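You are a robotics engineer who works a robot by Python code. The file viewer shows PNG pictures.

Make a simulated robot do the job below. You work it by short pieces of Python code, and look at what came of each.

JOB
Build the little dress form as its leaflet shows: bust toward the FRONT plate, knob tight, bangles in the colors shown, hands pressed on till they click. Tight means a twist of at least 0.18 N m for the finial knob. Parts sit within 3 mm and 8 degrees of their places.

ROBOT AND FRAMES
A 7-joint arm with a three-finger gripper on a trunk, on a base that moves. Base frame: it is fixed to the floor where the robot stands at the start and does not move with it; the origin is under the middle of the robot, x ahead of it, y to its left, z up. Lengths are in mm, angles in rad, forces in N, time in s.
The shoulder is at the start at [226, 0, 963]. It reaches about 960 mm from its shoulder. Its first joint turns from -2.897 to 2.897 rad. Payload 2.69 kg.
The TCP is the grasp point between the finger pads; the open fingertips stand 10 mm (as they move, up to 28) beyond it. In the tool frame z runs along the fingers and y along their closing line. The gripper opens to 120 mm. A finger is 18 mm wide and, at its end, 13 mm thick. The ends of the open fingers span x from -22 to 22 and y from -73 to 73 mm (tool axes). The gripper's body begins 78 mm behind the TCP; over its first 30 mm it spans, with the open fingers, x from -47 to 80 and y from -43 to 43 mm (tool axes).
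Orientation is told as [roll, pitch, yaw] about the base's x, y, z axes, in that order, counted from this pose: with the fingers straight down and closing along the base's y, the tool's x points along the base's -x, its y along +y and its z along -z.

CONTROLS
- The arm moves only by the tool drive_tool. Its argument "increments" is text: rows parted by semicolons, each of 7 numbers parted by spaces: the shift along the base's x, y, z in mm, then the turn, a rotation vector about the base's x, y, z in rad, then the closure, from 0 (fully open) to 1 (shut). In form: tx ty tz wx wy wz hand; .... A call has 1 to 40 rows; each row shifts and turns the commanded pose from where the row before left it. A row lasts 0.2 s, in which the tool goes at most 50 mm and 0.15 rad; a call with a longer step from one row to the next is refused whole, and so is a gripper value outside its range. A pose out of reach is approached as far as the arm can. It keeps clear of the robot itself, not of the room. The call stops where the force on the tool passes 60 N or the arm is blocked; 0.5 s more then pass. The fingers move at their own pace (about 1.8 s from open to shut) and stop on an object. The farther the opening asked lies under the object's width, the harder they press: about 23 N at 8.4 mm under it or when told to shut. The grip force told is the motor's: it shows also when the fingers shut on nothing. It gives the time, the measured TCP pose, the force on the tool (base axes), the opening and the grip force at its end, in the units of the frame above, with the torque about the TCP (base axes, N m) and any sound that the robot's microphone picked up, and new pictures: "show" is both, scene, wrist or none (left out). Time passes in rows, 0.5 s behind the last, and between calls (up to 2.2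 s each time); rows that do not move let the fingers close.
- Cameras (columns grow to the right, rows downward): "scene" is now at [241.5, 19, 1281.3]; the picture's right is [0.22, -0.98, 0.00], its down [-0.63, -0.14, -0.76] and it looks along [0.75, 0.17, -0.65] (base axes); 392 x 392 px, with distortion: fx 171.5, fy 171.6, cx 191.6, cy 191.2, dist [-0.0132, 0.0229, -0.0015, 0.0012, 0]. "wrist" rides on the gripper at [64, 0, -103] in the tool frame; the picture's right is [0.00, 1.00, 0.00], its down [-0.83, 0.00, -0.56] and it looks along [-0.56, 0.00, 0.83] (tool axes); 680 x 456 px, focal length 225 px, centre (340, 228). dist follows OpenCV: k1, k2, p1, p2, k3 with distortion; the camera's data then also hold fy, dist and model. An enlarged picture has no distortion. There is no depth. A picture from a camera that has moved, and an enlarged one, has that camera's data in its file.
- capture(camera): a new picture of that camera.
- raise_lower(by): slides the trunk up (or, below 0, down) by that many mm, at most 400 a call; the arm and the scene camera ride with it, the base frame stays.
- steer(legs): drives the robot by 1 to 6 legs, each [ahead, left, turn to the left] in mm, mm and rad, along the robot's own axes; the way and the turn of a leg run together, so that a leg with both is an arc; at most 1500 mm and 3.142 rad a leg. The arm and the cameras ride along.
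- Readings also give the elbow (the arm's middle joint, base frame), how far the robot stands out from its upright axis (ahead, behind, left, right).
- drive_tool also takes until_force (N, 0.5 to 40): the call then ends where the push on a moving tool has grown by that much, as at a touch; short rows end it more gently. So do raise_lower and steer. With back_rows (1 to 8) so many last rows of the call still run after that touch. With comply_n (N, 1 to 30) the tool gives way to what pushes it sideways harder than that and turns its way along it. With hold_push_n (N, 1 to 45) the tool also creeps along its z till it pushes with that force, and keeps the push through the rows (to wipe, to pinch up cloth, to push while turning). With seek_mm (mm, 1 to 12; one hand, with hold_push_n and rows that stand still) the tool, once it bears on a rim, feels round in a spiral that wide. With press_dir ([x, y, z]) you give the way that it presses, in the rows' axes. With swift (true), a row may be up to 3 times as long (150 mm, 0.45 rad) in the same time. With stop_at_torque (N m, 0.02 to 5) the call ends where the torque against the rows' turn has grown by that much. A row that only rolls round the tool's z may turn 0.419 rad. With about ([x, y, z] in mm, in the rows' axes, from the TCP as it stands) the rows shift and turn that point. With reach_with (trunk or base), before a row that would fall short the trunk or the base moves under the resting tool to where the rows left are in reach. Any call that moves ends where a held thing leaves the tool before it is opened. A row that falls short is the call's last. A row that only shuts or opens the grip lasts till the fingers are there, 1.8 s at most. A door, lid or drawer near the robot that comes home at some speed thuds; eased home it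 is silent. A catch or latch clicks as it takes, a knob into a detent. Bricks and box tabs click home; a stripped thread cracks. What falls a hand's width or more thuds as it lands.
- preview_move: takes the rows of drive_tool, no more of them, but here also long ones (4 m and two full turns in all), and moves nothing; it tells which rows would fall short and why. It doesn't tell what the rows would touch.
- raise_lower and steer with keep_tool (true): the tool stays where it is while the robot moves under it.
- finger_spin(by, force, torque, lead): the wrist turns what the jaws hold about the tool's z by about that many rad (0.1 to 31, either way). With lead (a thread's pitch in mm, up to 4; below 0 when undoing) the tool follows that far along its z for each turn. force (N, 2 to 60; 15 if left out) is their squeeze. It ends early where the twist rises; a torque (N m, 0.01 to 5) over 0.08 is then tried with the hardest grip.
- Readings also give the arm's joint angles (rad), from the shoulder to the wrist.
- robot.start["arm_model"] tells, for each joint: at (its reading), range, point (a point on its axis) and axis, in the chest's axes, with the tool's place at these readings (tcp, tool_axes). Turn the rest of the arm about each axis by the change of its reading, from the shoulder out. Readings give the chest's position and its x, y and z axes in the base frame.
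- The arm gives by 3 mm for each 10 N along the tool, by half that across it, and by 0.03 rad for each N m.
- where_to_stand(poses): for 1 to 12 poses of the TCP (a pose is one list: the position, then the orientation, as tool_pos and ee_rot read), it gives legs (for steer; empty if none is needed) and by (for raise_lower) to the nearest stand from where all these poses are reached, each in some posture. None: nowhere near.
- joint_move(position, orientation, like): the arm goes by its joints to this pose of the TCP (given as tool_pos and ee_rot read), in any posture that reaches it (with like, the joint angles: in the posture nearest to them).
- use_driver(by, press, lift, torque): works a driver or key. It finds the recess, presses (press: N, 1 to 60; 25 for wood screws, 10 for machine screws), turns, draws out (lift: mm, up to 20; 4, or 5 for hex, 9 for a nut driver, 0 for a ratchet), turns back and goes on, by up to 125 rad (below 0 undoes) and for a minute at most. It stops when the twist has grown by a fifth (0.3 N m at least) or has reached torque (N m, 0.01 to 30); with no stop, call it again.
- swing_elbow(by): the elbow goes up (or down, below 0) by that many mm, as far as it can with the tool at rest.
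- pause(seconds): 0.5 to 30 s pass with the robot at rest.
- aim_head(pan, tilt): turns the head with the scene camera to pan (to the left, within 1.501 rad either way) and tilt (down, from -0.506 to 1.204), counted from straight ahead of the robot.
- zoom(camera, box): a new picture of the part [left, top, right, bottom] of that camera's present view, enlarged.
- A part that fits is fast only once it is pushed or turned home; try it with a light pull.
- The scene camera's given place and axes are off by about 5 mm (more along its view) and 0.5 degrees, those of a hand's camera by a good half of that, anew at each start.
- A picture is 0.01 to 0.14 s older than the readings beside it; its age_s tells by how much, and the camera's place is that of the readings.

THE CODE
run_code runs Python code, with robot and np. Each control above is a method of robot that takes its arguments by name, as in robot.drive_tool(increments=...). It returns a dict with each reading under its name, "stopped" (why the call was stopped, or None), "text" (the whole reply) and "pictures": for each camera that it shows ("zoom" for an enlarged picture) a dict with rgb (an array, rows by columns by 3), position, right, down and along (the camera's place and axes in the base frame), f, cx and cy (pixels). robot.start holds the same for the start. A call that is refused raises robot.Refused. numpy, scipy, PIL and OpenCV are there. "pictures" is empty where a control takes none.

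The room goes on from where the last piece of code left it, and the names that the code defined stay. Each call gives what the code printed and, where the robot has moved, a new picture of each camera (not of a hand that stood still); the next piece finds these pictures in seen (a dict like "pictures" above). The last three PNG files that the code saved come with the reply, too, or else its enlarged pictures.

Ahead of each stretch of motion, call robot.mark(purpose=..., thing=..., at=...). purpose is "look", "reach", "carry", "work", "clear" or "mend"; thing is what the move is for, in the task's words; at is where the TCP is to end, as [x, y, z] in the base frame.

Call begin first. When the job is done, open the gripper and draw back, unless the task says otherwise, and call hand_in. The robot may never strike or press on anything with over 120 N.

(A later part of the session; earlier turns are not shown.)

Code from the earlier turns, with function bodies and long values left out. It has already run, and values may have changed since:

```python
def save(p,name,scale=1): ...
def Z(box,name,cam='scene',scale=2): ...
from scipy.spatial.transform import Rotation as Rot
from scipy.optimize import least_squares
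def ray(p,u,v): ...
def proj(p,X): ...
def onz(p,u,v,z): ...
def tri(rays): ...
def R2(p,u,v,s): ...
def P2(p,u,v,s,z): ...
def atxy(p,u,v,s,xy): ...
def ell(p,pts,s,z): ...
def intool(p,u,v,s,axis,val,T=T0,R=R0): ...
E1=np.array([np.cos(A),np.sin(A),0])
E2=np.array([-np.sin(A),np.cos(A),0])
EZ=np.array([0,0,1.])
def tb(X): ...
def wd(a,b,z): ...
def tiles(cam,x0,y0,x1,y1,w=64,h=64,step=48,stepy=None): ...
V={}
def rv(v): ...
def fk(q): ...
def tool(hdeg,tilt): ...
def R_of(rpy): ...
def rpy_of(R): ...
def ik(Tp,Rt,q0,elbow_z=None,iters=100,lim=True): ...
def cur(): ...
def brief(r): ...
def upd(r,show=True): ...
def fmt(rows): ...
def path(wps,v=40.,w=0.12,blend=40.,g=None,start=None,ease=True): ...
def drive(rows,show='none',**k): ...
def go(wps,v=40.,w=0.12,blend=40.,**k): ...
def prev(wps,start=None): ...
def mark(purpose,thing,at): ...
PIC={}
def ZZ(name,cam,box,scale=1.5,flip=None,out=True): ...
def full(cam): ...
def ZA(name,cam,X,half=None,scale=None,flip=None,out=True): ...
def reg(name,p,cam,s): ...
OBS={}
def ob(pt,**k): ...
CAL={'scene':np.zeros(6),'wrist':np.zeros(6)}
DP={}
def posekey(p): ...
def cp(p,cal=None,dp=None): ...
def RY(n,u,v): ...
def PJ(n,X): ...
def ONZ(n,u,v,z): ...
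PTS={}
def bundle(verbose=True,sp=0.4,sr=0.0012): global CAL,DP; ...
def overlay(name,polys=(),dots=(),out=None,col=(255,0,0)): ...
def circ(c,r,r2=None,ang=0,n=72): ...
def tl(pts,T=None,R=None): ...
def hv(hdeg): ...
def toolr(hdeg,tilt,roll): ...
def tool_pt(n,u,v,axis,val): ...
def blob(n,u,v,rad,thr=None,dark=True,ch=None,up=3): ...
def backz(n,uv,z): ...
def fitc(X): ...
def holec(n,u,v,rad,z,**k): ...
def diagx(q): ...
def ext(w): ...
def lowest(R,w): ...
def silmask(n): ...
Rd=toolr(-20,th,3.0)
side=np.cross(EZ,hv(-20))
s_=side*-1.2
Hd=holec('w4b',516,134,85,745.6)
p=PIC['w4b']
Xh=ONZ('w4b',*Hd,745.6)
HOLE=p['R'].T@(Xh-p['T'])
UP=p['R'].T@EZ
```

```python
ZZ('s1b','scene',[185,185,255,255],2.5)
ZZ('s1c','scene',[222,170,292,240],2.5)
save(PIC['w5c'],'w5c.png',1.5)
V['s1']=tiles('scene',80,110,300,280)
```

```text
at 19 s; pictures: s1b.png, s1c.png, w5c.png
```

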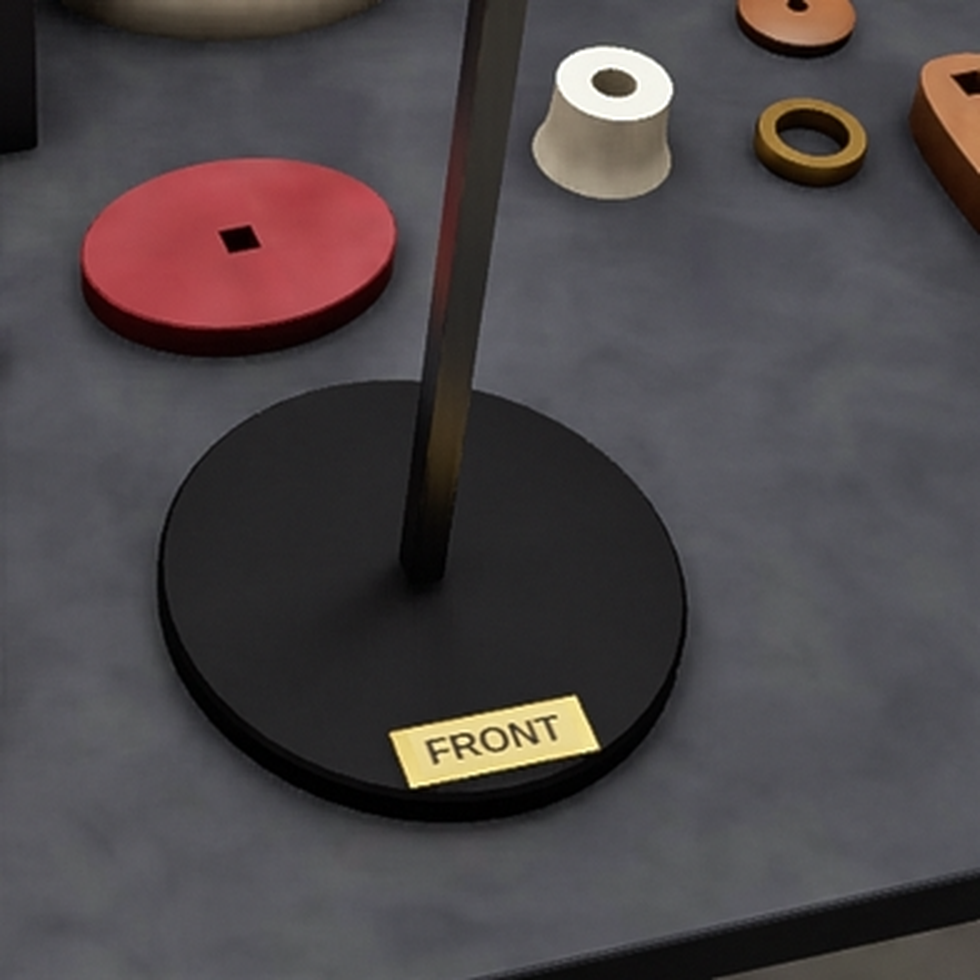

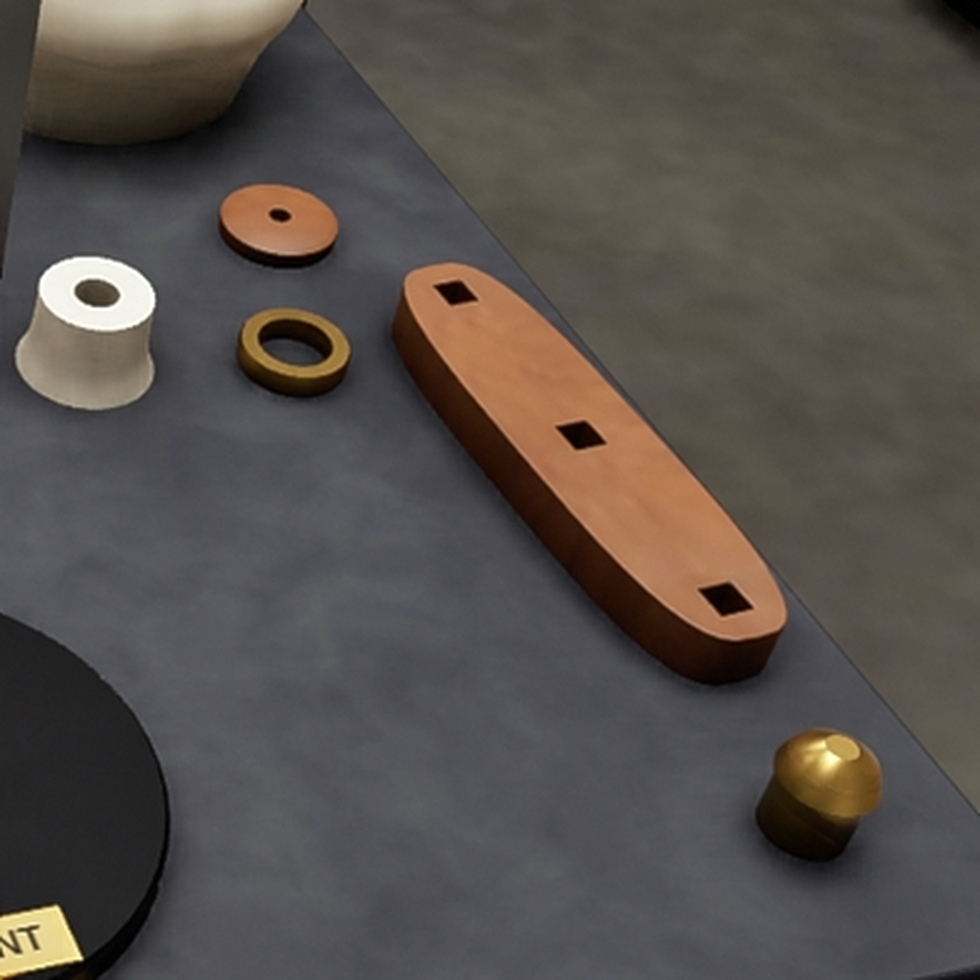

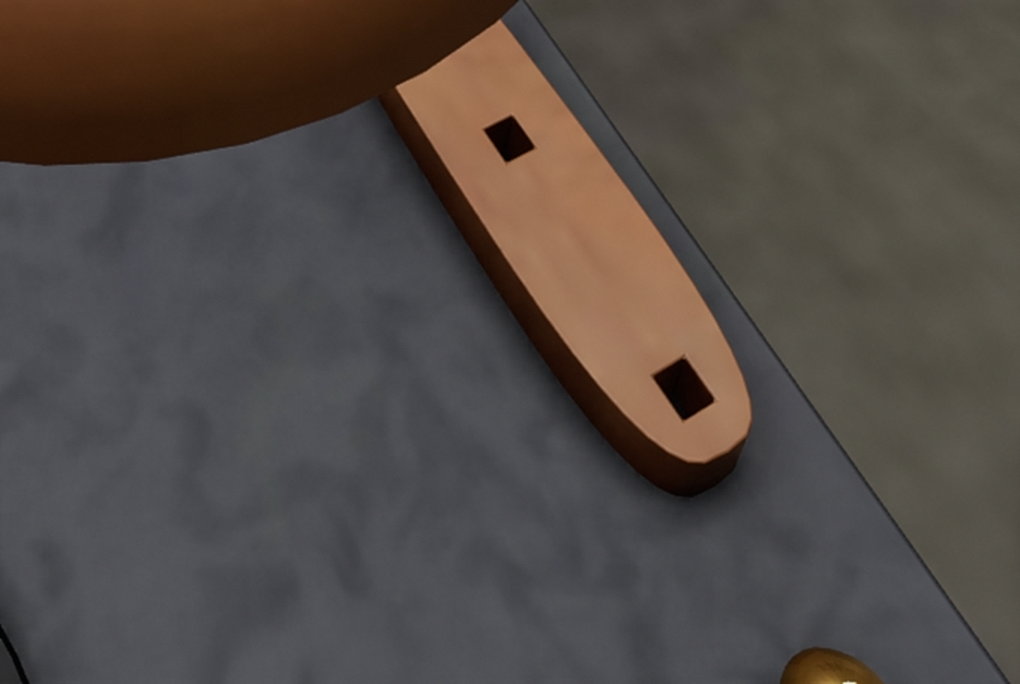

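```python
ob('tip',w5a=(401,108),s1a=(503.5,341),se=(620,173))
ob('sh',w5a=(577,419),s1a=(484.5,488),se=(597,351))
ob('waist',w5b=(866,411.5),s1b=(239,239)); ob('washer',w5b=(587,577.5)); ob('rackBR',w5b=(472,511))
ob('pl1',s1b=(388,732)); ob('pl2',s1b=(577,696)); ob('pl3',s1b=(600,750)); ob('pl4',s1b=(410,788))
ob('neck',s1c=(97,292)); ob('cap',s1c=(280,215)); ob('gold',s1c=(294,340)); ob('barF',s1c=(455.5,293)); ob('barM',s1c=(581,436),w5c=(509.5,138.5)); ob('barN',s1c=(725.5,598.5),w5c=(683.5,388)); ob('knob',s1c=(843,748))
ob('hips',s1a=(111,857)); ob('bust',s1a=(580,750))
ob('foot',w1c=(634,260),sd=(402,527),s1b=(423,569),wb=(476,281))
ob('pinA',sg=(125,156),w5b=(49,548)); ob('pinB',sg=(332,203),w5b=(184,593))
CONS=[lambda P:(P['barN'][2]-P['barM'][2])/0.1,lambda P:(P['barF'][2]-P['barM'][2])/0.1,lambda P:(P['pl1'][2]-P['pl2'][2])/0.2,lambda P:(P['pl3'][2]-P['pl2'][2])/0.4,lambda P:(P['pl4'][2]-P['pl1'][2])/0.4,
 lambda P:(P['tip'][0]-P['sh'][0])/0.15,lambda P:(P['tip'][1]-P['sh'][1])/0.15,lambda P:(P['foot'][0]-P['sh'][0])/0.7,lambda P:(P['foot'][1]-P['sh'][1])/0.7,lambda P:(P['el1'][2]-P['el2'][2])/0.2,lambda P:(P['pinA'][2]-P['pinB'][2])/0.3]
def bundle(verbose=True,sp=0.5,sr=0.0012,only=None):
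    global CAL,DP
    names=[n for n in OBS if len({posekey(PIC[k]) for k in OBS[n]})>1]
    keys=sorted({posekey(PIC[k]) for n in names for k in OBS[n]})
    X0=np.array([tri([RY(k,*uv) for k,uv in OBS[n].items()])[0] for n in names])
    used=sorted({k for n in names for k in OBS[n]})
    byp={k:([i for i,n in enumerate(names) if k in OBS[n]],np.array([OBS[n][k] for n in names if k in OBS[n]],float)) for k in used}
    pre={}
    for k in used:
        p=PIC[k]; fl=p.get('flip',1); M=np.stack([np.array(p['right'])*fl,np.array(p['down'])*fl,np.array(p['along'])],1); U,_,Vt=np.linalg.svd(M); pre[k]=(U@Vt,np.array(p['position']),fl,posekey(p))
    def unp(x):
        cal={'scene':x[:6],'wrist':x[6:12]}; dp={k:x[12+6*i:18+6*i] for i,k in enumerate(keys)}; return cal,dp,x[12+6*len(keys):].reshape(-1,3)
    def res(x):
        cal,dp,X=unp(x); r=[]; cr={c:rv(cal[c][3:]) for c in cal}; dr={k:rv(dp[k][3:]) for k in keys}
        for k in used:
            p=PIC[k]; M,pos,fl,key=pre[k]; pos=pos+M@cal[p['cam']][:3]+dp[key][:3]; M=dr[key]@M@cr[p['cam']]
            i,uv=byp[k]; c=(X[i]-pos)@M; pr=(np.array([p['cx'],p['cy']])+p['f']*fl*c[:,:2]/c[:,2:])*p['s']
            r.append(((pr-uv)/1.0).ravel())
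        r+= [x[:3]/4,x[3:6]/0.007,x[6:9]/2.5,x[9:12]/0.004]
        for k in keys: r+=[dp[k][:3]/sp,dp[k][3:]/sr]
        P=dict(zip(names,X)); r.append(np.array([c(P) for c in CONS]))
        return np.concatenate(r)
    x0=np.r_[CAL['scene'],CAL['wrist'],np.concatenate([DP.get(k,np.zeros(6)) for k in keys]),X0.ravel()]
    sc_=np.r_[np.tile([1,1,1,.002,.002,.002],2+len(keys)),np.ones(X0.size)]
    s=least_squares(res,x0,x_scale=sc_,loss='soft_l1',f_scale=2.,max_nfev=25)
    CAL,DP,X=unp(s.x); cov=np.linalg.pinv(s.jac.T@s.jac); sd_=np.sqrt(np.diag(cov))
    for i,n in enumerate(names):
        PTS[n]=X[i]
        if verbose and (only is None or n in only): print(n,tb(X[i]).round(1),'sd',sd_[12+6*len(keys)+3*i:][:3].round(1),'res',[round(float(np.linalg.norm(PJ(k,X[i])[0]-uv)),1) for k,uv in OBS[n].items()])
    print('scene',CAL['scene'][:3],CAL['scene'][3:]*1000,sd_[:3],'\nwrist',CAL['wrist'][:3],CAL['wrist'][3:]*1000,sd_[6:9])
    if verbose and only is None:
        for k in keys: print(k[0],np.array(k[1:]),DP[k][:3].round(1),(DP[k][3:]*1000).round(1))
bundle()
zs=PTS['sh'][2]; C=np.array([tb(ONZ('w5a',u,v,zs-0.3)) for u,v in [(472,497),(650,452),(681,344)]]); print(C,np.linalg.norm(C[0]-C[1]),np.linalg.norm(C[2]-C[1]))
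print('tip dia',np.linalg.norm(ONZ('w5a',342,152,PTS['tip'][2]-1.3)-ONZ('w5a',478,98,PTS['tip'][2]-1.3)))
zb=PTS['barM'][2]
for q in ([(483,130),(512,115),(536,148),(506,162)],[(651,376),(685,354),(715,400),(683,421)]):
    C=np.array([tb(ONZ('w5c',u,v,zb)) for u,v in q]); print(np.linalg.norm(C-np.roll(C,1,0),axis=1))
C=np.array([tb(ONZ('w2d',u,v,PTS['waist'][2])) for u,v in [(499,301),(538,266),(622,250),(590,283)]]); print(C,np.linalg.norm(C-np.roll(C,1,0),axis=1))
```

```text
dome [  49.9 -169.9  745.5] sd [1.8 2.2 1.6] res [0.2, 0.9, 0.3, 0.5, 0.1]
barN [   7.4 -297.   743.7] sd [1.6 2.2 1.7] res [0.8, 1.3, 0.6, 0.9, 0.1]
barM [  92.3 -292.4  743.7] sd [1.7 2.2 1.7] res [0.5, 0.9, 0.7, 0.1, 0.1]
barF [ 177.8 -288.   743.7] sd [1.9 2.3 1.7] res [0.7, 0.3, 1.6, 1.7, 0.7, 0.5]
knob [ -69.4 -282.8  759.7] sd [2.1 2.3 2.2] res [0.6, 1.1, 1.9, 0.1]
gold [ 180.5 -223.4  730.1] sd [1.9 2.2 1.7] res [0.6, 0.0, 1.6, 0.7, 0.1, 0.9, 1.3]
cap [ 255.6 -253.   729.9] sd [2.  2.3 1.7] res [0.4, 0.5, 0.3, 0.4, 0.5, 0.8, 0.2]
neck [ 196.6 -142.8  755.9] sd [1.7 2.2 1.6] res [0.4, 0.4, 0.9, 0.9, 0.8, 0.8]
hips [357.1 -30.4 820.7] sd [1.9 2.3 1.7] res [0.6, 0.2, 0.6]
bust [ 368.6 -226.1  835.7] sd [2.3 2.4 1.7] res [0.6, 0.1, 0.6]
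pl1 [-53.9  29.6 735.3] sd [1.7 2.2 1.7] res [1.0, 0.6, 0.5]
pl2 [-54.5 -30.8 735.4] sd [1.7 2.2 1.7] res [1.5, 0.9, 2.1, 0.2]
pl3 [-74.  -30.7 735.1] sd [1.7 2.1 1.7] res [0.6, 1.2, 1.0, 0.6]
pl4 [-73.8  29.3 734.9] sd [1.7 2.2 1.7] res [0.5, 0.5, 0.4]
washer [141.6 140.5 731.3] sd [1.8 2.4 1.9] res [0.1, 0.1, 0.1]
rackBR [189.5 197.6 732.2] sd [1.8 2.4 1.9] res [0.9, 0.1, 1.4]
el1 [ 86.7 358.9 764. ] sd [2.  2.5 1.7] res [0.1, 0.1]
el2 [162.3 358.5 764. ] sd [2.1 2.6 1.7] res [0.1, 0.1]
waist [164.2  15.9 735.9] sd [1.6 2.2 1.7] res [0.3, 0.9, 1.1, 0.7]
tip [   3.6   -1.2 1158.9] sd [1.6 2.2 1.5] res [0.7, 0.4, 0.7]
sh [   3.3   -1.  1128.6] sd [1.6 2.1 1.5] res [0.6, 0.5, 0.5]
foot [  2.9  -0.6 734.7] sd [1.7 2.2 1.7] res [5.5, 1.7, 1.2, 6.2]
pinA [160.6 281.8 849.7] sd [1.8 2.5 1.8] res [0.6, 0.4]
pinB [125.8 226.4 849.6] sd [1.8 2.4 1.8] res [0.6, 1.0]
scene [-1.204  2.48   0.159] [4.926 2.234 5.613] [2.304 1.915 1.61 ] 
wrist [-0.444  2.307  1.234] [-2.859 -2.999  0.364] [2.126 1.57  1.39 ]
scene [ 241.4   18.9 1281.3] [ 0.  -0.1 -0.1] [-0.3  0.1  0. ]
scene [ 241.5   19.  1281.3] [ 0.1  0.1 -0. ] [ 0.7  0.1 -0.6]
scene [ 241.6   18.9 1353.6] [-0.1  0.   0.2] [-0.3 -0.3  0.4]
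wrist [ 423.1 -179.7 1073.8] [-0.  -0.2 -0.1] [-0.8 -0.5  0.7]
wrist [ 594.6 -137.9  952. ] [0.1 0.6 0.2] [-0.2  1.1  0.6]
wrist [ 651.1 -102.4 1245.6] [-0.   0.2 -0. ] [ 0.4 -1.2 -0.4]
wrist [ 720.4 -127.6  837.8] [ 0.3 -0.3 -0.2] [ 0.6  0.4 -0.1]
wrist [ 740.  -126.7  787.5] [0.  0.2 0.1] [ 0.1 -0.   0.3]
wrist [ 740.3 -124.4  822.7] [ 0.1 -0.  -0.5] [0.  0.8 0. ]
wrist [ 740.9 -125.5  794. ] [-0.3 -0.5  0.5] [ 0.1 -0.7 -1. ]
[[  -1.501    4.593 1128.341]
 [  -1.992   -6.866 1128.341]
 [   8.885   -6.727 1128.341]] 11.469350033887562 10.877219698664387
tip dia 7.643574321810348
[12.753 13.094 13.294 12.924]
[13.181 14.102 13.299 12.988]
[[157.294  21.888 735.877]
 [170.067  22.277 735.877]
 [170.722   9.934 735.877]
 [157.995   9.328 735.877]] [12.579 12.779 12.36  12.742]
at 19 s; pictures: none, as the robot has not moved
```

```python
zd=PTS['dome'][2]
for n,(u,v,rad) in dict(w3a=(512,176,85),w2b=(508,117,90),w1d=(501,301,70)).items(): holec(n,u,v,rad,zd)
POLE=(PTS['tip']+PTS['sh'])/2; POLE[2]=0; ZTIP=PTS['tip'][2]; ZSH=PTS['sh'][2]
def inhand(n,u,v,rad,dia,upw=None,z0=None,**k):
    "centre of a round hole of known diameter lying in a level plane"
    c=blob(n,u,v,rad,**k); cam=cp(n)['position']; z=z0 if z0 is not None else PIC[n]['T'][2]
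    X,r,e=fitc(backz(n,c,z)); X=cam+(X-cam)*dia/(2*r); p=PIC[n]
    Xt=p['R'].T@(X-p['T']); print(n,'world',tb(X).round(2),'tool',Xt.round(2),'rms',round(e,2)); return X,Xt
ZZ('w5d','wrist',[215,75,475,249],1.5,out=False)
_,HOLE=inhand('w4b',516,134,85,17.5); _,HOLE=inhand('w5d',516,134,85,17.5)
```

```text
w3a centre [  49.86 -169.93  745.48] dia 17.3 rms 0.12 [512.1 176.3]
w2b centre [  49.88 -169.91  745.48] dia 17.59 rms 0.04 [507.6 115.8]
w1d centre [  49.77 -169.98  745.48] dia 17.49 rms 0.04 [500.  301.1]
w4b world [  55.51 -166.58  744.23] tool [-0.48  0.93 -0.75] rms 0.06
w5d world [ -37.54 -103.83 1184.74] tool [ 1.32  0.4  -3.4 ] rms 0.05
at 19 s; pictures: 117_zoom.png
```

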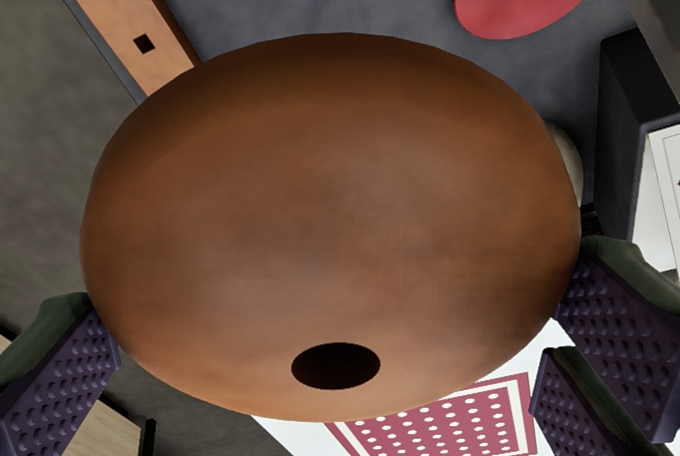

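```python
def tcp_for(X,R,off): return np.array(X)-R@off
Tg=tcp_for(POLE+[0,0,ZTIP+26+9],Rd,HOLE); print(tb(Tg))
mark('carry','brown dome (step 2)',tcp_for(POLE+[0,0,761],Rd,HOLE))
r=go([(wd(-24,-70,1203),Rd),(Tg+[0,0,6],Rd),(Tg,Rd)],v=25,blend=25)
T,R=cur(); print('hole',tb(T+R@HOLE))
ZA('s2a','scene',POLE+[0,0,1160])
Tg=tcp_for(POLE+[0,0,ZTIP-0.5],R,HOLE); d=Tg-T
rows=[[d[0],d[1],-2,0,0,0,.26]]+[[0,0,(d[2]+2)/7,0,0,0,.26]]*7
r=drive(rows,until_force=3)
T,R=cur(); print('hole',tb(T+R@HOLE))
ZA('w6a','wrist',T+R@HOLE,57)
```

```text
[   5.918   -2.284 1191.492]
t 20.4 tb [   6.7   -0.4 1189.1] rot [0.065, -0.469, 0.059] F [-1.4, 0.4, -0.1] M [0.04, -0.04, 0.0] open 99.4 gf 23.3 stop None
   q [0.906, 2.014, -0.981, 1.595, -1.367, 1.726, -2.356] elbow [-378. -103. 1207.] trunk [-612.0, 2.0] {"joints allow a turn about the tool's z of": [5.411, -0.524]}
hole [   4.205    0.815 1191.552]
t 22.4 tb [   5.6   -2.7 1157.8] rot [0.065, -0.469, 0.059] F [0.0, -0.1, -1.5] M [0.0, -0.01, -0.01] open 99.4 gf 22.7 stop None
   q [0.935, 1.963, -1.004, 1.677, -1.393, 1.686, -2.33] elbow [-379. -114. 1193.] trunk [-612.0, 2.0] {"joints allow a turn about the tool's z of": [5.411, -0.698]}
hole [   3.107   -1.541 1160.252]
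at 22 s; pictures: scene, wrist, s2a.png, w6a.png
```

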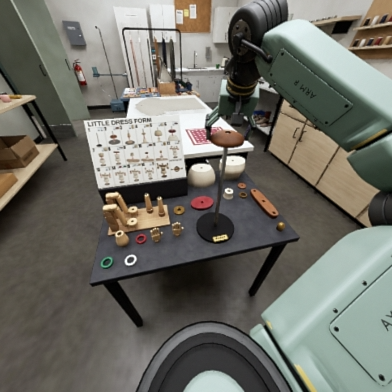

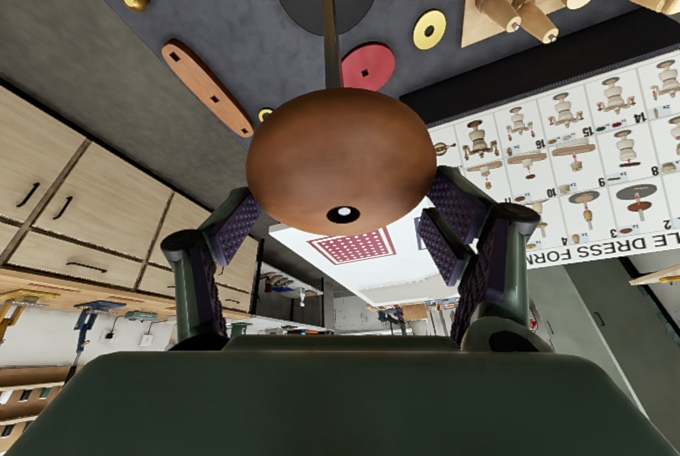

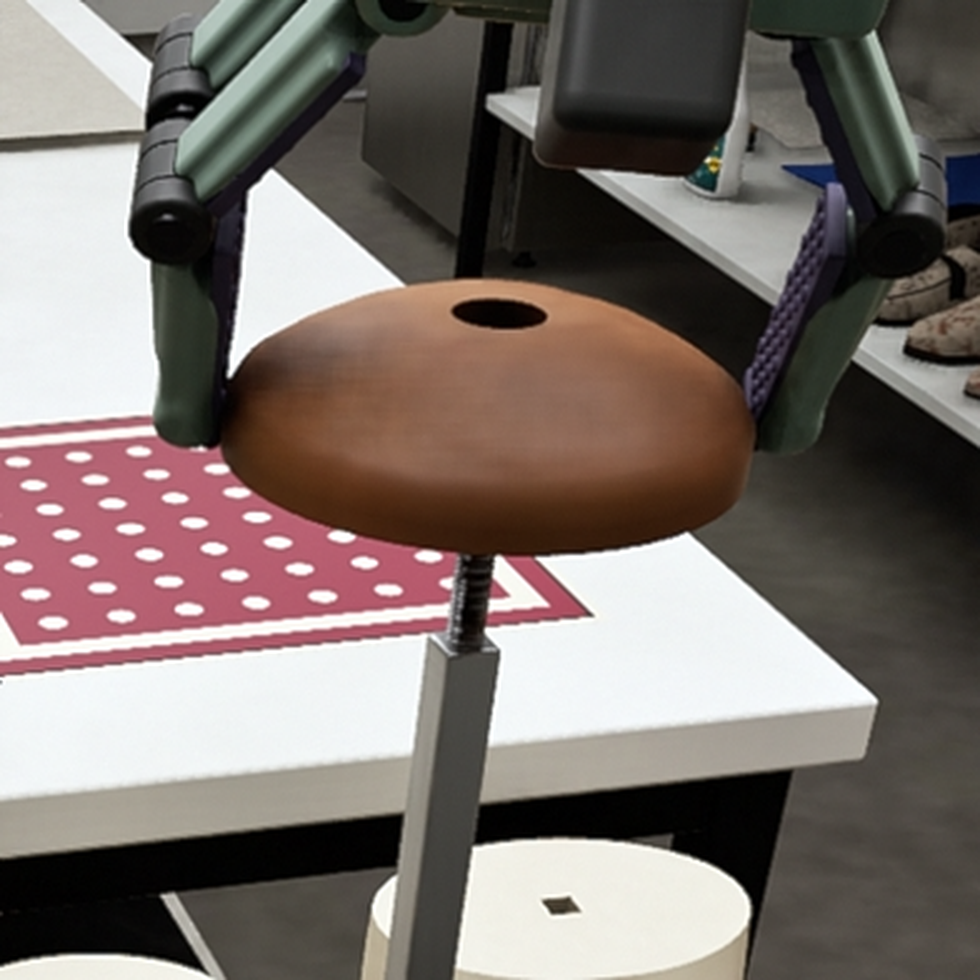

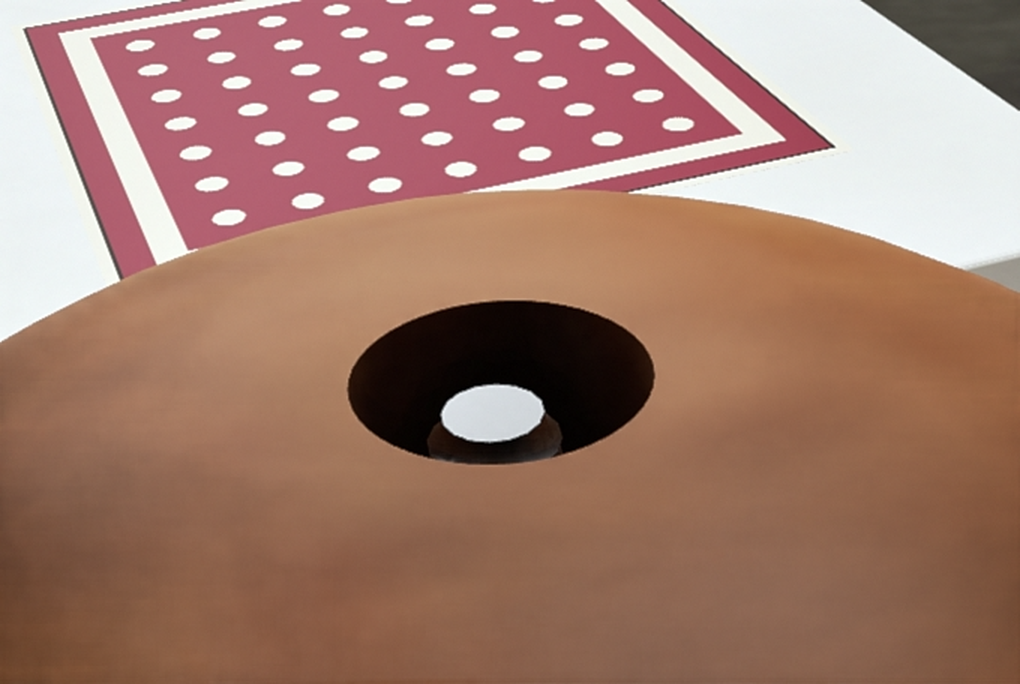

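```python
OBS['tip']['w6a']=holec('w6a',493,413,70,ZTIP,dark=False,thr=120)
ob('sh',s2a=(463,644)); 
ob('mat1',w6a=(834,147),s2a=(593,616),s1a=(612,460),se=(703,538)); ob('mat2',w6a=(679,124),s2a=(439,583),s1a=(471,428),se=(531,482)); del OBS['mat2']
ob('mat3',w6a=(229,217),s2a=(53,622),s1a=(73,467),se=(138,543))
ZZ('w6b','wrist',[300,0,480,121],1.5); 
bundle(only=['tip','sh','mat1','mat3'])
T,R=cur()
for dz in (1.5,2.2,3): holec('w6a',500,340,190,T[2]+dz,thr=45)
Hs=holec('s2a',499,314,62,PIC['s2a']['T'][2]+2.2)
print(tb(PIC['s2a']['T']),tb(T))
```

```text
w6a centre [   2.69   -1.08 1158.94] dia 6.0 rms 0.02 [492.6 412.6]
tip [   3.1   -1.1 1159.2] sd [1.5 2.1 1.4] res [0.6, 0.2, 0.8, 0.1]
sh [   2.9   -1.  1128.9] sd [1.5 2.1 1.5] res [0.5, 0.7, 0.5, 0.5]
mat1 [ 572.5 -325.   858.6] sd [8.  2.5 3.7] res [0.9, 0.4, 0.4, 0.8]
mat3 [615.7 -81.9 861.4] sd [5.2 2.7 2.7] res [0.4, 0.3, 0.6, 0.4]
scene [-0.423  1.645  0.19 ] [3.874 1.322 5.063] [2.202 1.787 1.531] 
wrist [-0.074  2.424  1.117] [-3.005 -3.584 -0.286] [2.094 1.536 1.369]
w6a centre [   6.42   -2.73 1159.3 ] dia 18.05 rms 0.11 [500.7 377. ]
w6a centre [   5.35   -2.41 1160.  ] dia 17.85 rms 0.11 [500.7 377. ]
w6a centre [   4.14   -2.04 1160.8 ] dia 17.63 rms 0.1 [500.7 377. ]
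s2a centre [  10.51   -2.82 1191.3 ] dia 16.78 rms 0.22 [499.4 314. ]
[   6.676   -0.354 1189.1  ] [   5.577   -2.711 1157.8  ]
at 22 s; pictures: w6b.png
```

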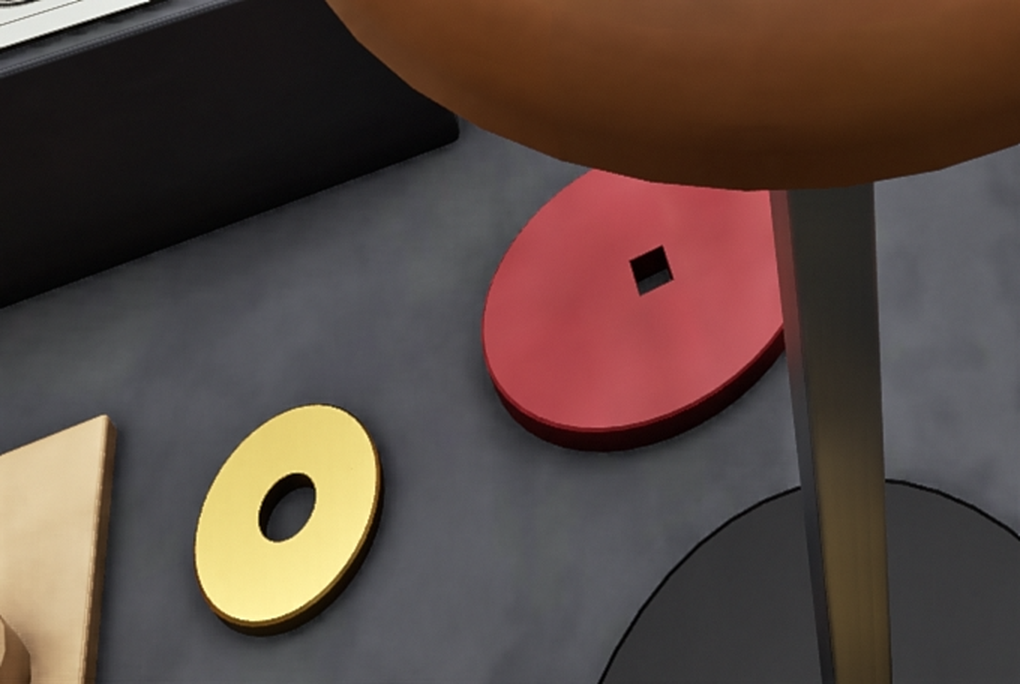

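```python
POLE=(PTS['tip']+PTS['sh'])/2; POLE[2]=0; ZTIP=PTS['tip'][2]; ZSH=PTS['sh'][2]
Rg=PIC['w4b']['R']; T,R=cur()
dw=Rot.from_matrix(Rg@R.T).as_rotvec()*[1,1,0]; d=-0.4*E1+0.8*E2
rows=[[d[0],d[1],-1,*dw,.26]]+[[0,0,-1.5,0,0,0,.26]]*11
r=drive(rows,until_force=2.5)
T,R=cur(); ZA('w6c','wrist',T+R@HOLE,57)
```

```text
t 25.1 tb [   5.    -2.1 1139.4] rot [0.053, -0.467, 0.062] F [-0.3, 0.6, -0.9] M [-0.01, 0.01, 0.02] open 99.4 gf 22.9 stop None
   q [0.946, 1.944, -1.023, 1.723, -1.412, 1.665, -2.313] elbow [-386. -119. 1184.] trunk [-612.0, 2.0] {"joints allow a turn about the tool's z of": [5.236, -0.698]}
at 25 s; pictures: scene, wrist, w6c.png
```

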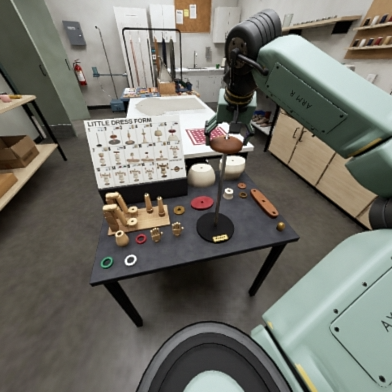

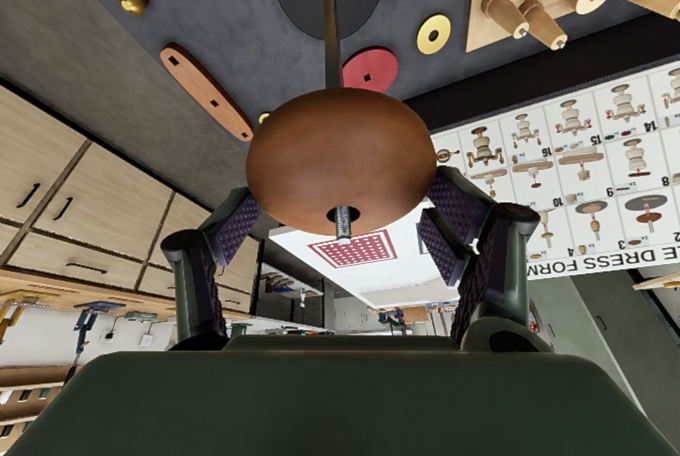

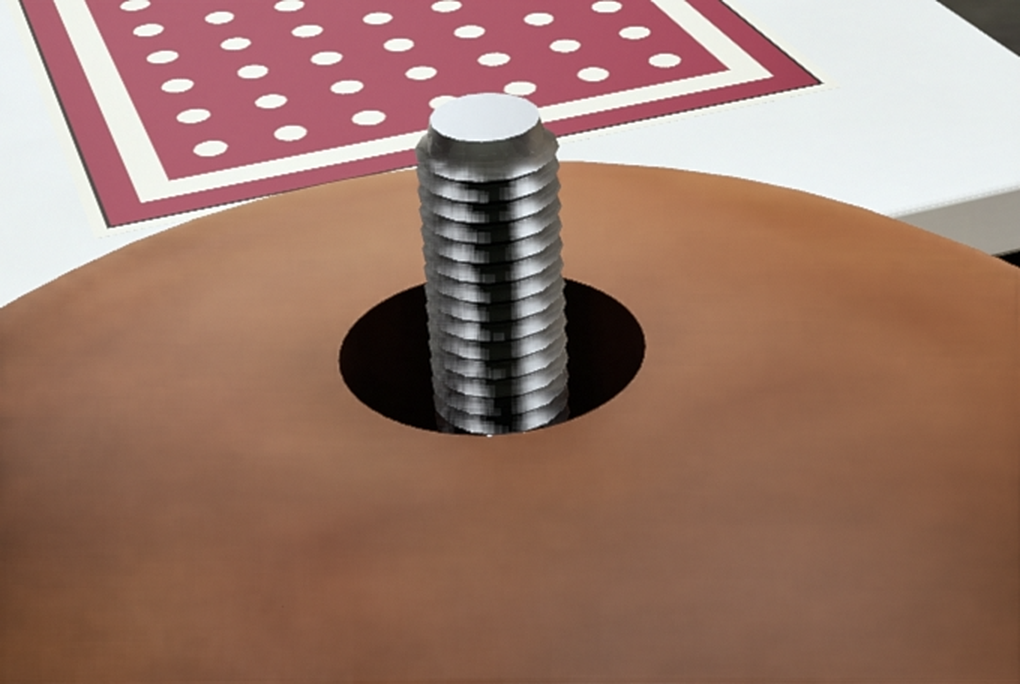

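```python
r=upd(robot.raise_lower(by=-170,until_force=3)); print(r['text'][-300:])
T,R=cur(); ZA('w7a','wrist',T+R@HOLE,80); ZA('s3a','scene',T+[0,0,90],55)
```

```text
t 31.1 tb [   4.6   -2.2 1061.1] rot [0.055, -0.47, 0.064] F [-0.3, 0.5, 1.5] M [0.0, -0.03, -0.02] open 99.4 gf 22.6 stop the force on the tool changed by as much as was asked; the commanded pose is now the measured one
   q [0.944, 1.939, -1.021, 1.723, -1.415, 1.669, -2.313] elbow [-385. -115. 1101.] trunk [-532.0, 81.0] {}
, 0.0, -0.002]
stands out: [772.0, 306.0, 306.0, 318.0]
chest position: [126.1, 0.3, 955.3]
chest axes: [[1.0, 0.0, 0.0001], [0.0, 1.0, 0.0], [-0.0001, 0.0, 1.0]]
head pan, tilt: [0.218, 0.702]
stopped: the force on the tool changed by as much as was asked; the commanded pose is now the measured one
at 31 s; pictures: scene, wrist, w7a.png, s3a.png
```

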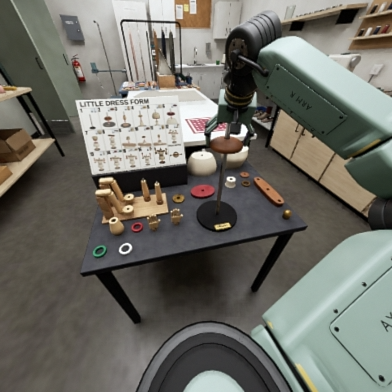

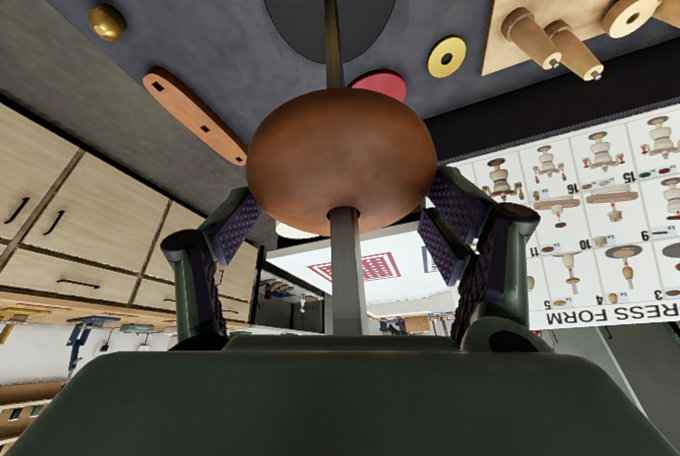

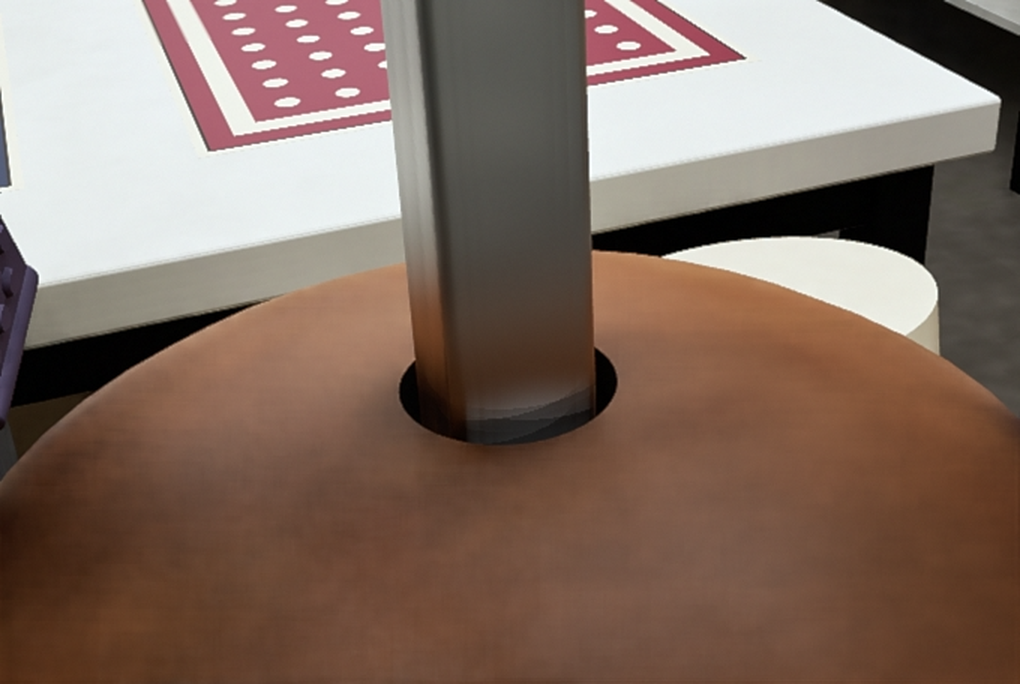

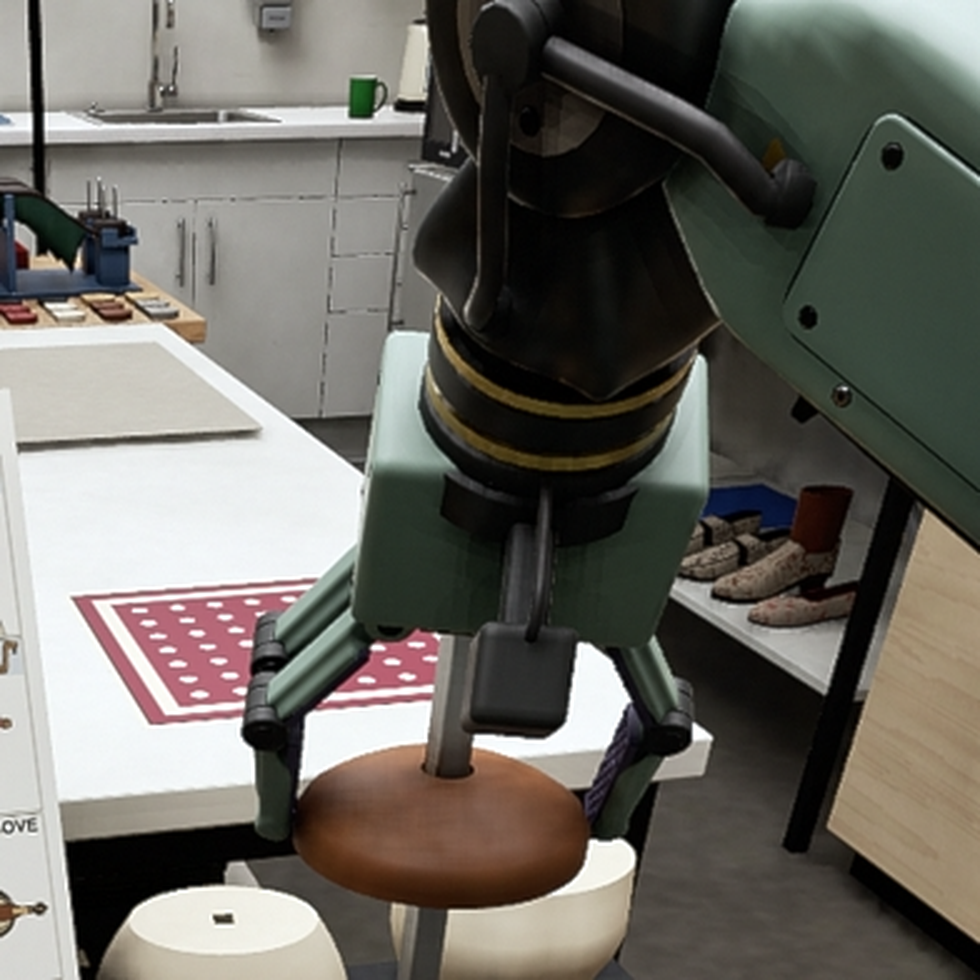

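```python
T,R=cur()
ab=np.r_[(POLE-T)[:2],-19.5]; print(ab)
mark('mend','brown dome (step 2)',T+[-3,0,0])
w_=-side*np.radians(2.0)
rows=[[0,0,1.5,0,0,0,.26]]+[[0,0,0,*w_,.26]]*6+[[0,0,0,*(-w_*0.75),.26],[0,0,0,0,0,0,.26],[0,0,0,0,0,0,.26]]
r=drive(rows,about=[float(x) for x in ab])
T,R=cur(); ZA('w7b','wrist',T+[0,0,-5],130); ZA('s3b','scene',T+[0,0,60],45)
```

```text
[ -1.946   0.354 -19.5  ]
t 33.1 tb [   1.6   -1.2 1062.1] rot [0.057, -0.658, 0.058] F [-0.4, 0.1, -0.8] M [-0.03, -0.03, 0.0] open 99.4 gf 22.4 stop None
   q [1.031, 1.897, -0.981, 1.897, -1.541, 1.548, -2.241] elbow [-410. -132. 1091.] trunk [-532.0, 81.0] {'mean force': [-0.34, 0.18, -1.18], "joints allow a turn about the tool's z of": [5.236, -0.698]}
at 33 s; pictures: scene, wrist, w7b.png, s3b.png
```

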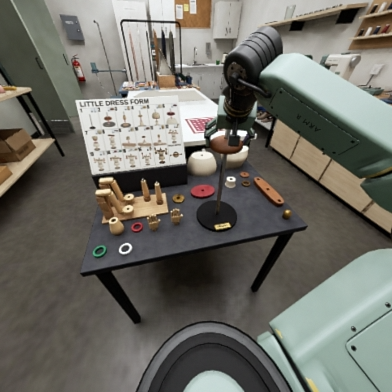

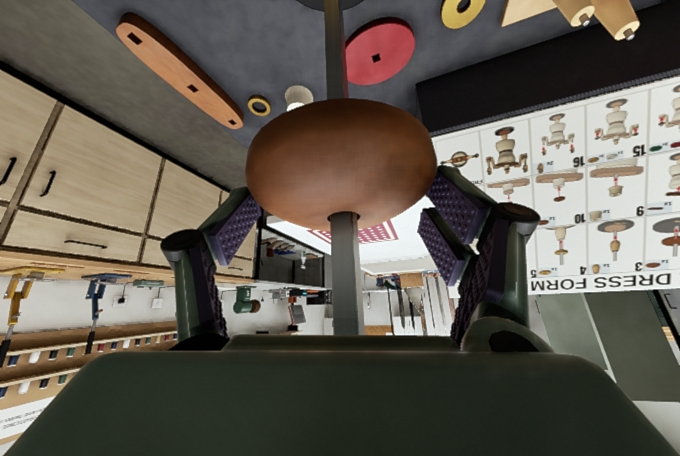

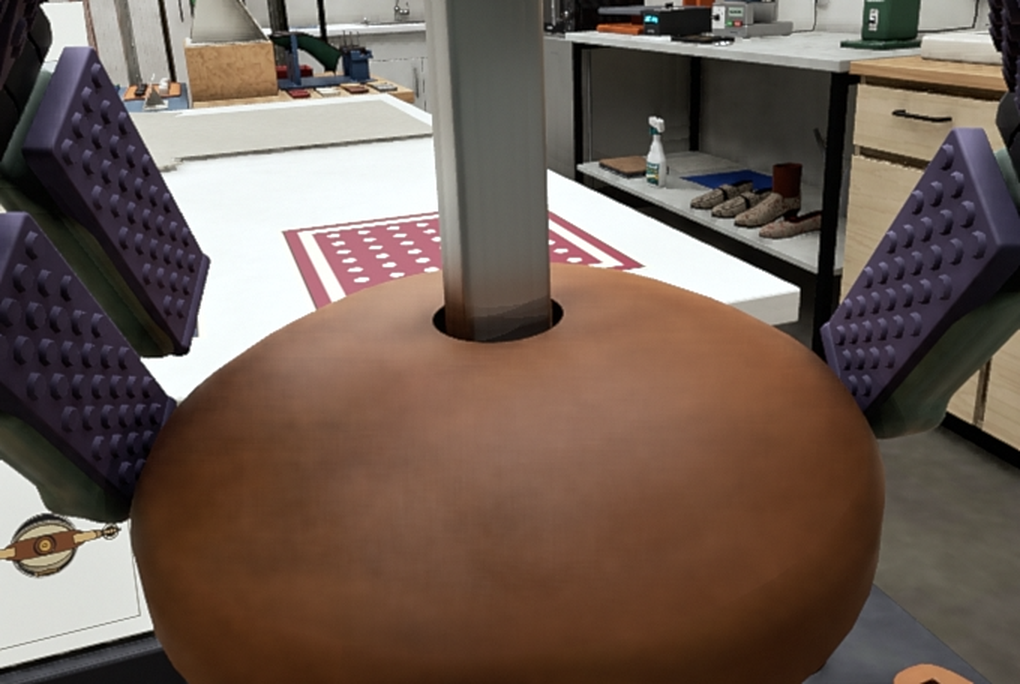

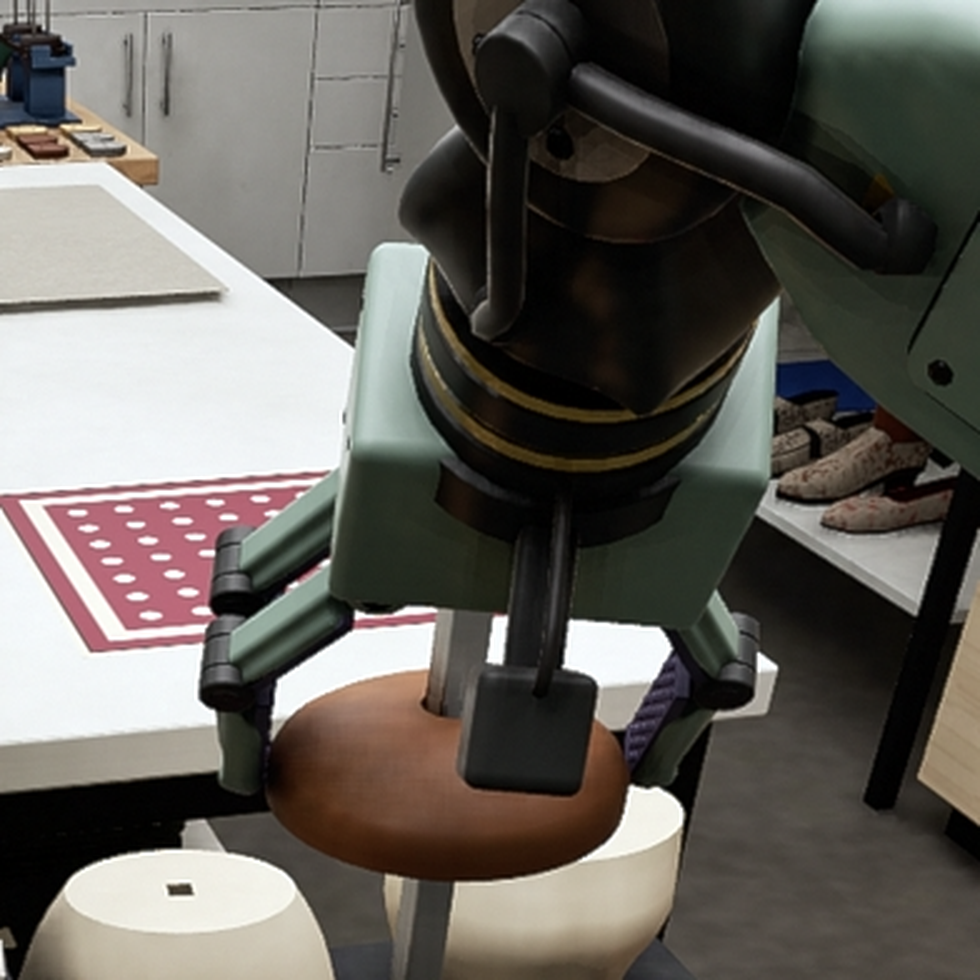

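```python
mark('carry','brown dome (step 2)',POLE+[0,0,761])
r=upd(robot.raise_lower(by=-55,until_force=3))
if r['stopped'] is None:
    r=upd(robot.raise_lower(by=-(r['tool_pos'][2]-772)))
    T,R=cur(); ZA('w7c','wrist',T+[0,0,-15],150)
```

```text
t 37.1 tb [   1.6   -1.5 1008.3] rot [0.057, -0.658, 0.058] F [1.1, 0.1, -1.2] M [-0.02, 0.0, -0.01] open 99.4 gf 22.6 stop None
   q [1.031, 1.897, -0.983, 1.897, -1.543, 1.546, -2.239] elbow [-415. -131. 1037.] trunk [-477.0, 136.0] {}
t 40.5 tb [  1.7  -0.9 772. ] rot [0.057, -0.658, 0.058] F [-0.3, 1.1, -1.1] M [0.03, -0.02, -0.01] open 99.4 gf 22.9 stop None
   q [1.03, 1.897, -0.979, 1.897, -1.543, 1.55, -2.241] elbow [-412. -131.  800.] trunk [-241.0, 372.0] {}
at 40 s; pictures: scene, wrist, w7c.png
```

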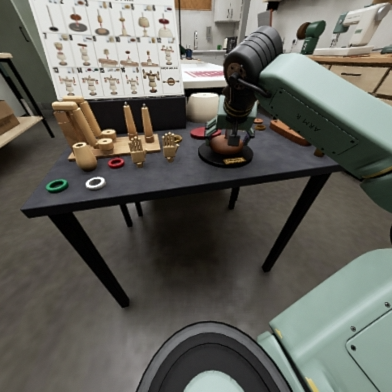

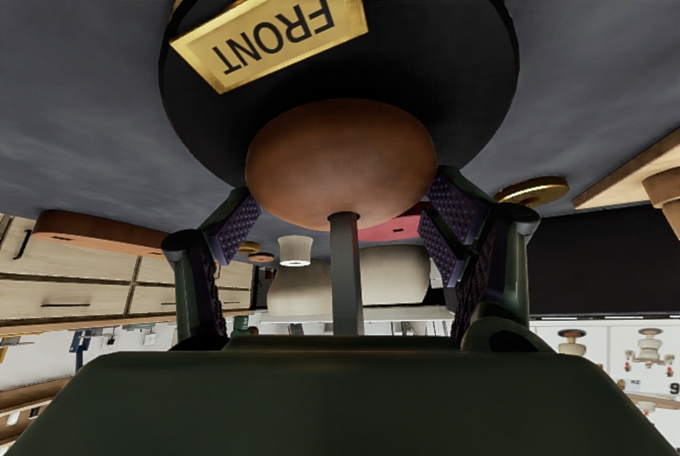

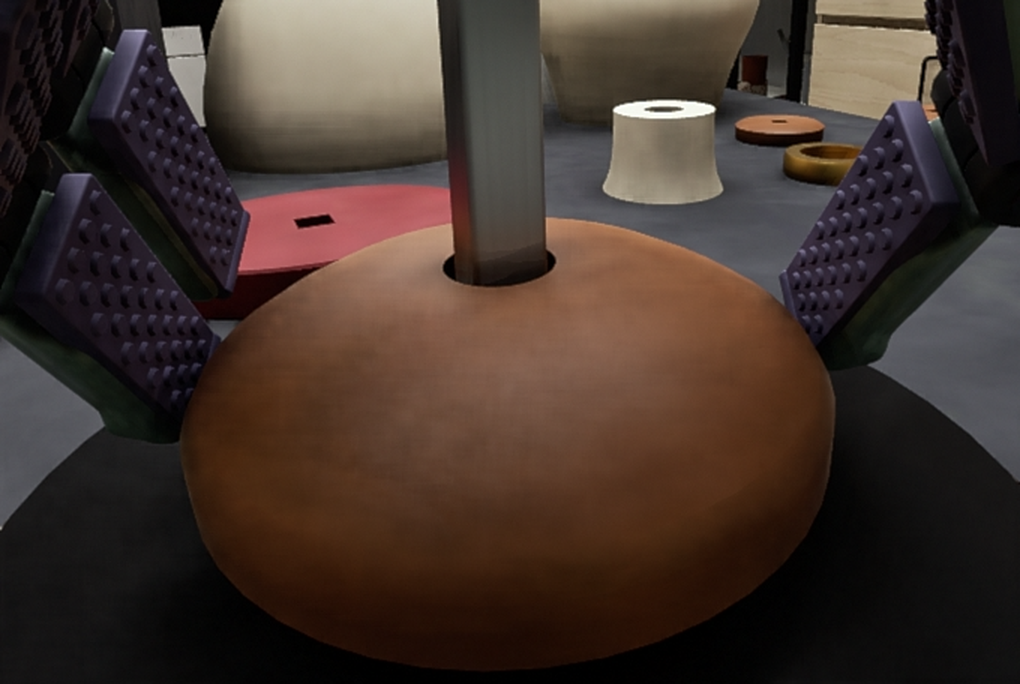

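```python
r=drive([[0,0,-3,0,0,0,.26]]*5,until_force=3)
mark('clear','brown dome (step 2)',cur()[0]-hv(-20)*90+[0,0,60])
r=drive([[0,0,0,0,0,0,.08]])
ZA('s4a','scene',wd(30,400,770)); ZA('s4b','scene',wd(60,200,770)); T,R=cur(); ZZ('w8a','wrist',[480,150,620,244])
V['s4']=tiles('scene',10,20,200,215)
```

```text
t 42.2 tb [  1.6  -1.2 759.1] rot [0.059, -0.655, 0.054] F [0.7, -0.2, 0.1] M [0.1, 0.03, -0.04] open 99.4 gf 23.0 stop stopped in row 5: the force on the tool changed by as much as was asked; the commanded pose now lies on the row's line, as far along as the tool got
   q [1.038, 1.88, -0.995, 1.923, -1.557, 1.536, -2.229] elbow [-414. -132.  792.] trunk [-241.0, 372.0] {"joints allow a turn about the tool's z of": [5.236, -0.698], 'stopped in row 5': "the force on the tool changed by as much as was asked; the commanded pose now lies on the row's line, as far along as the tool got"}
t 43.0 tb [  1.7  -1.1 759. ] rot [0.063, -0.657, 0.059] F [-0.5, 0.7, 0.9] M [-0.02, 0.0, 0.0] open 110.1 gf 0.1 stop None
   q [1.038, 1.878, -0.995, 1.923, -1.557, 1.534, -2.232] elbow [-415. -138.  792.] trunk [-241.0, 372.0] {'mean force': [0.02, 0.33, 0.32], "joints allow a turn about the tool's z of": [5.236, -0.698]}
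at 43 s; pictures: scene, wrist, s4a.png, s4b.png, w8a.png
```

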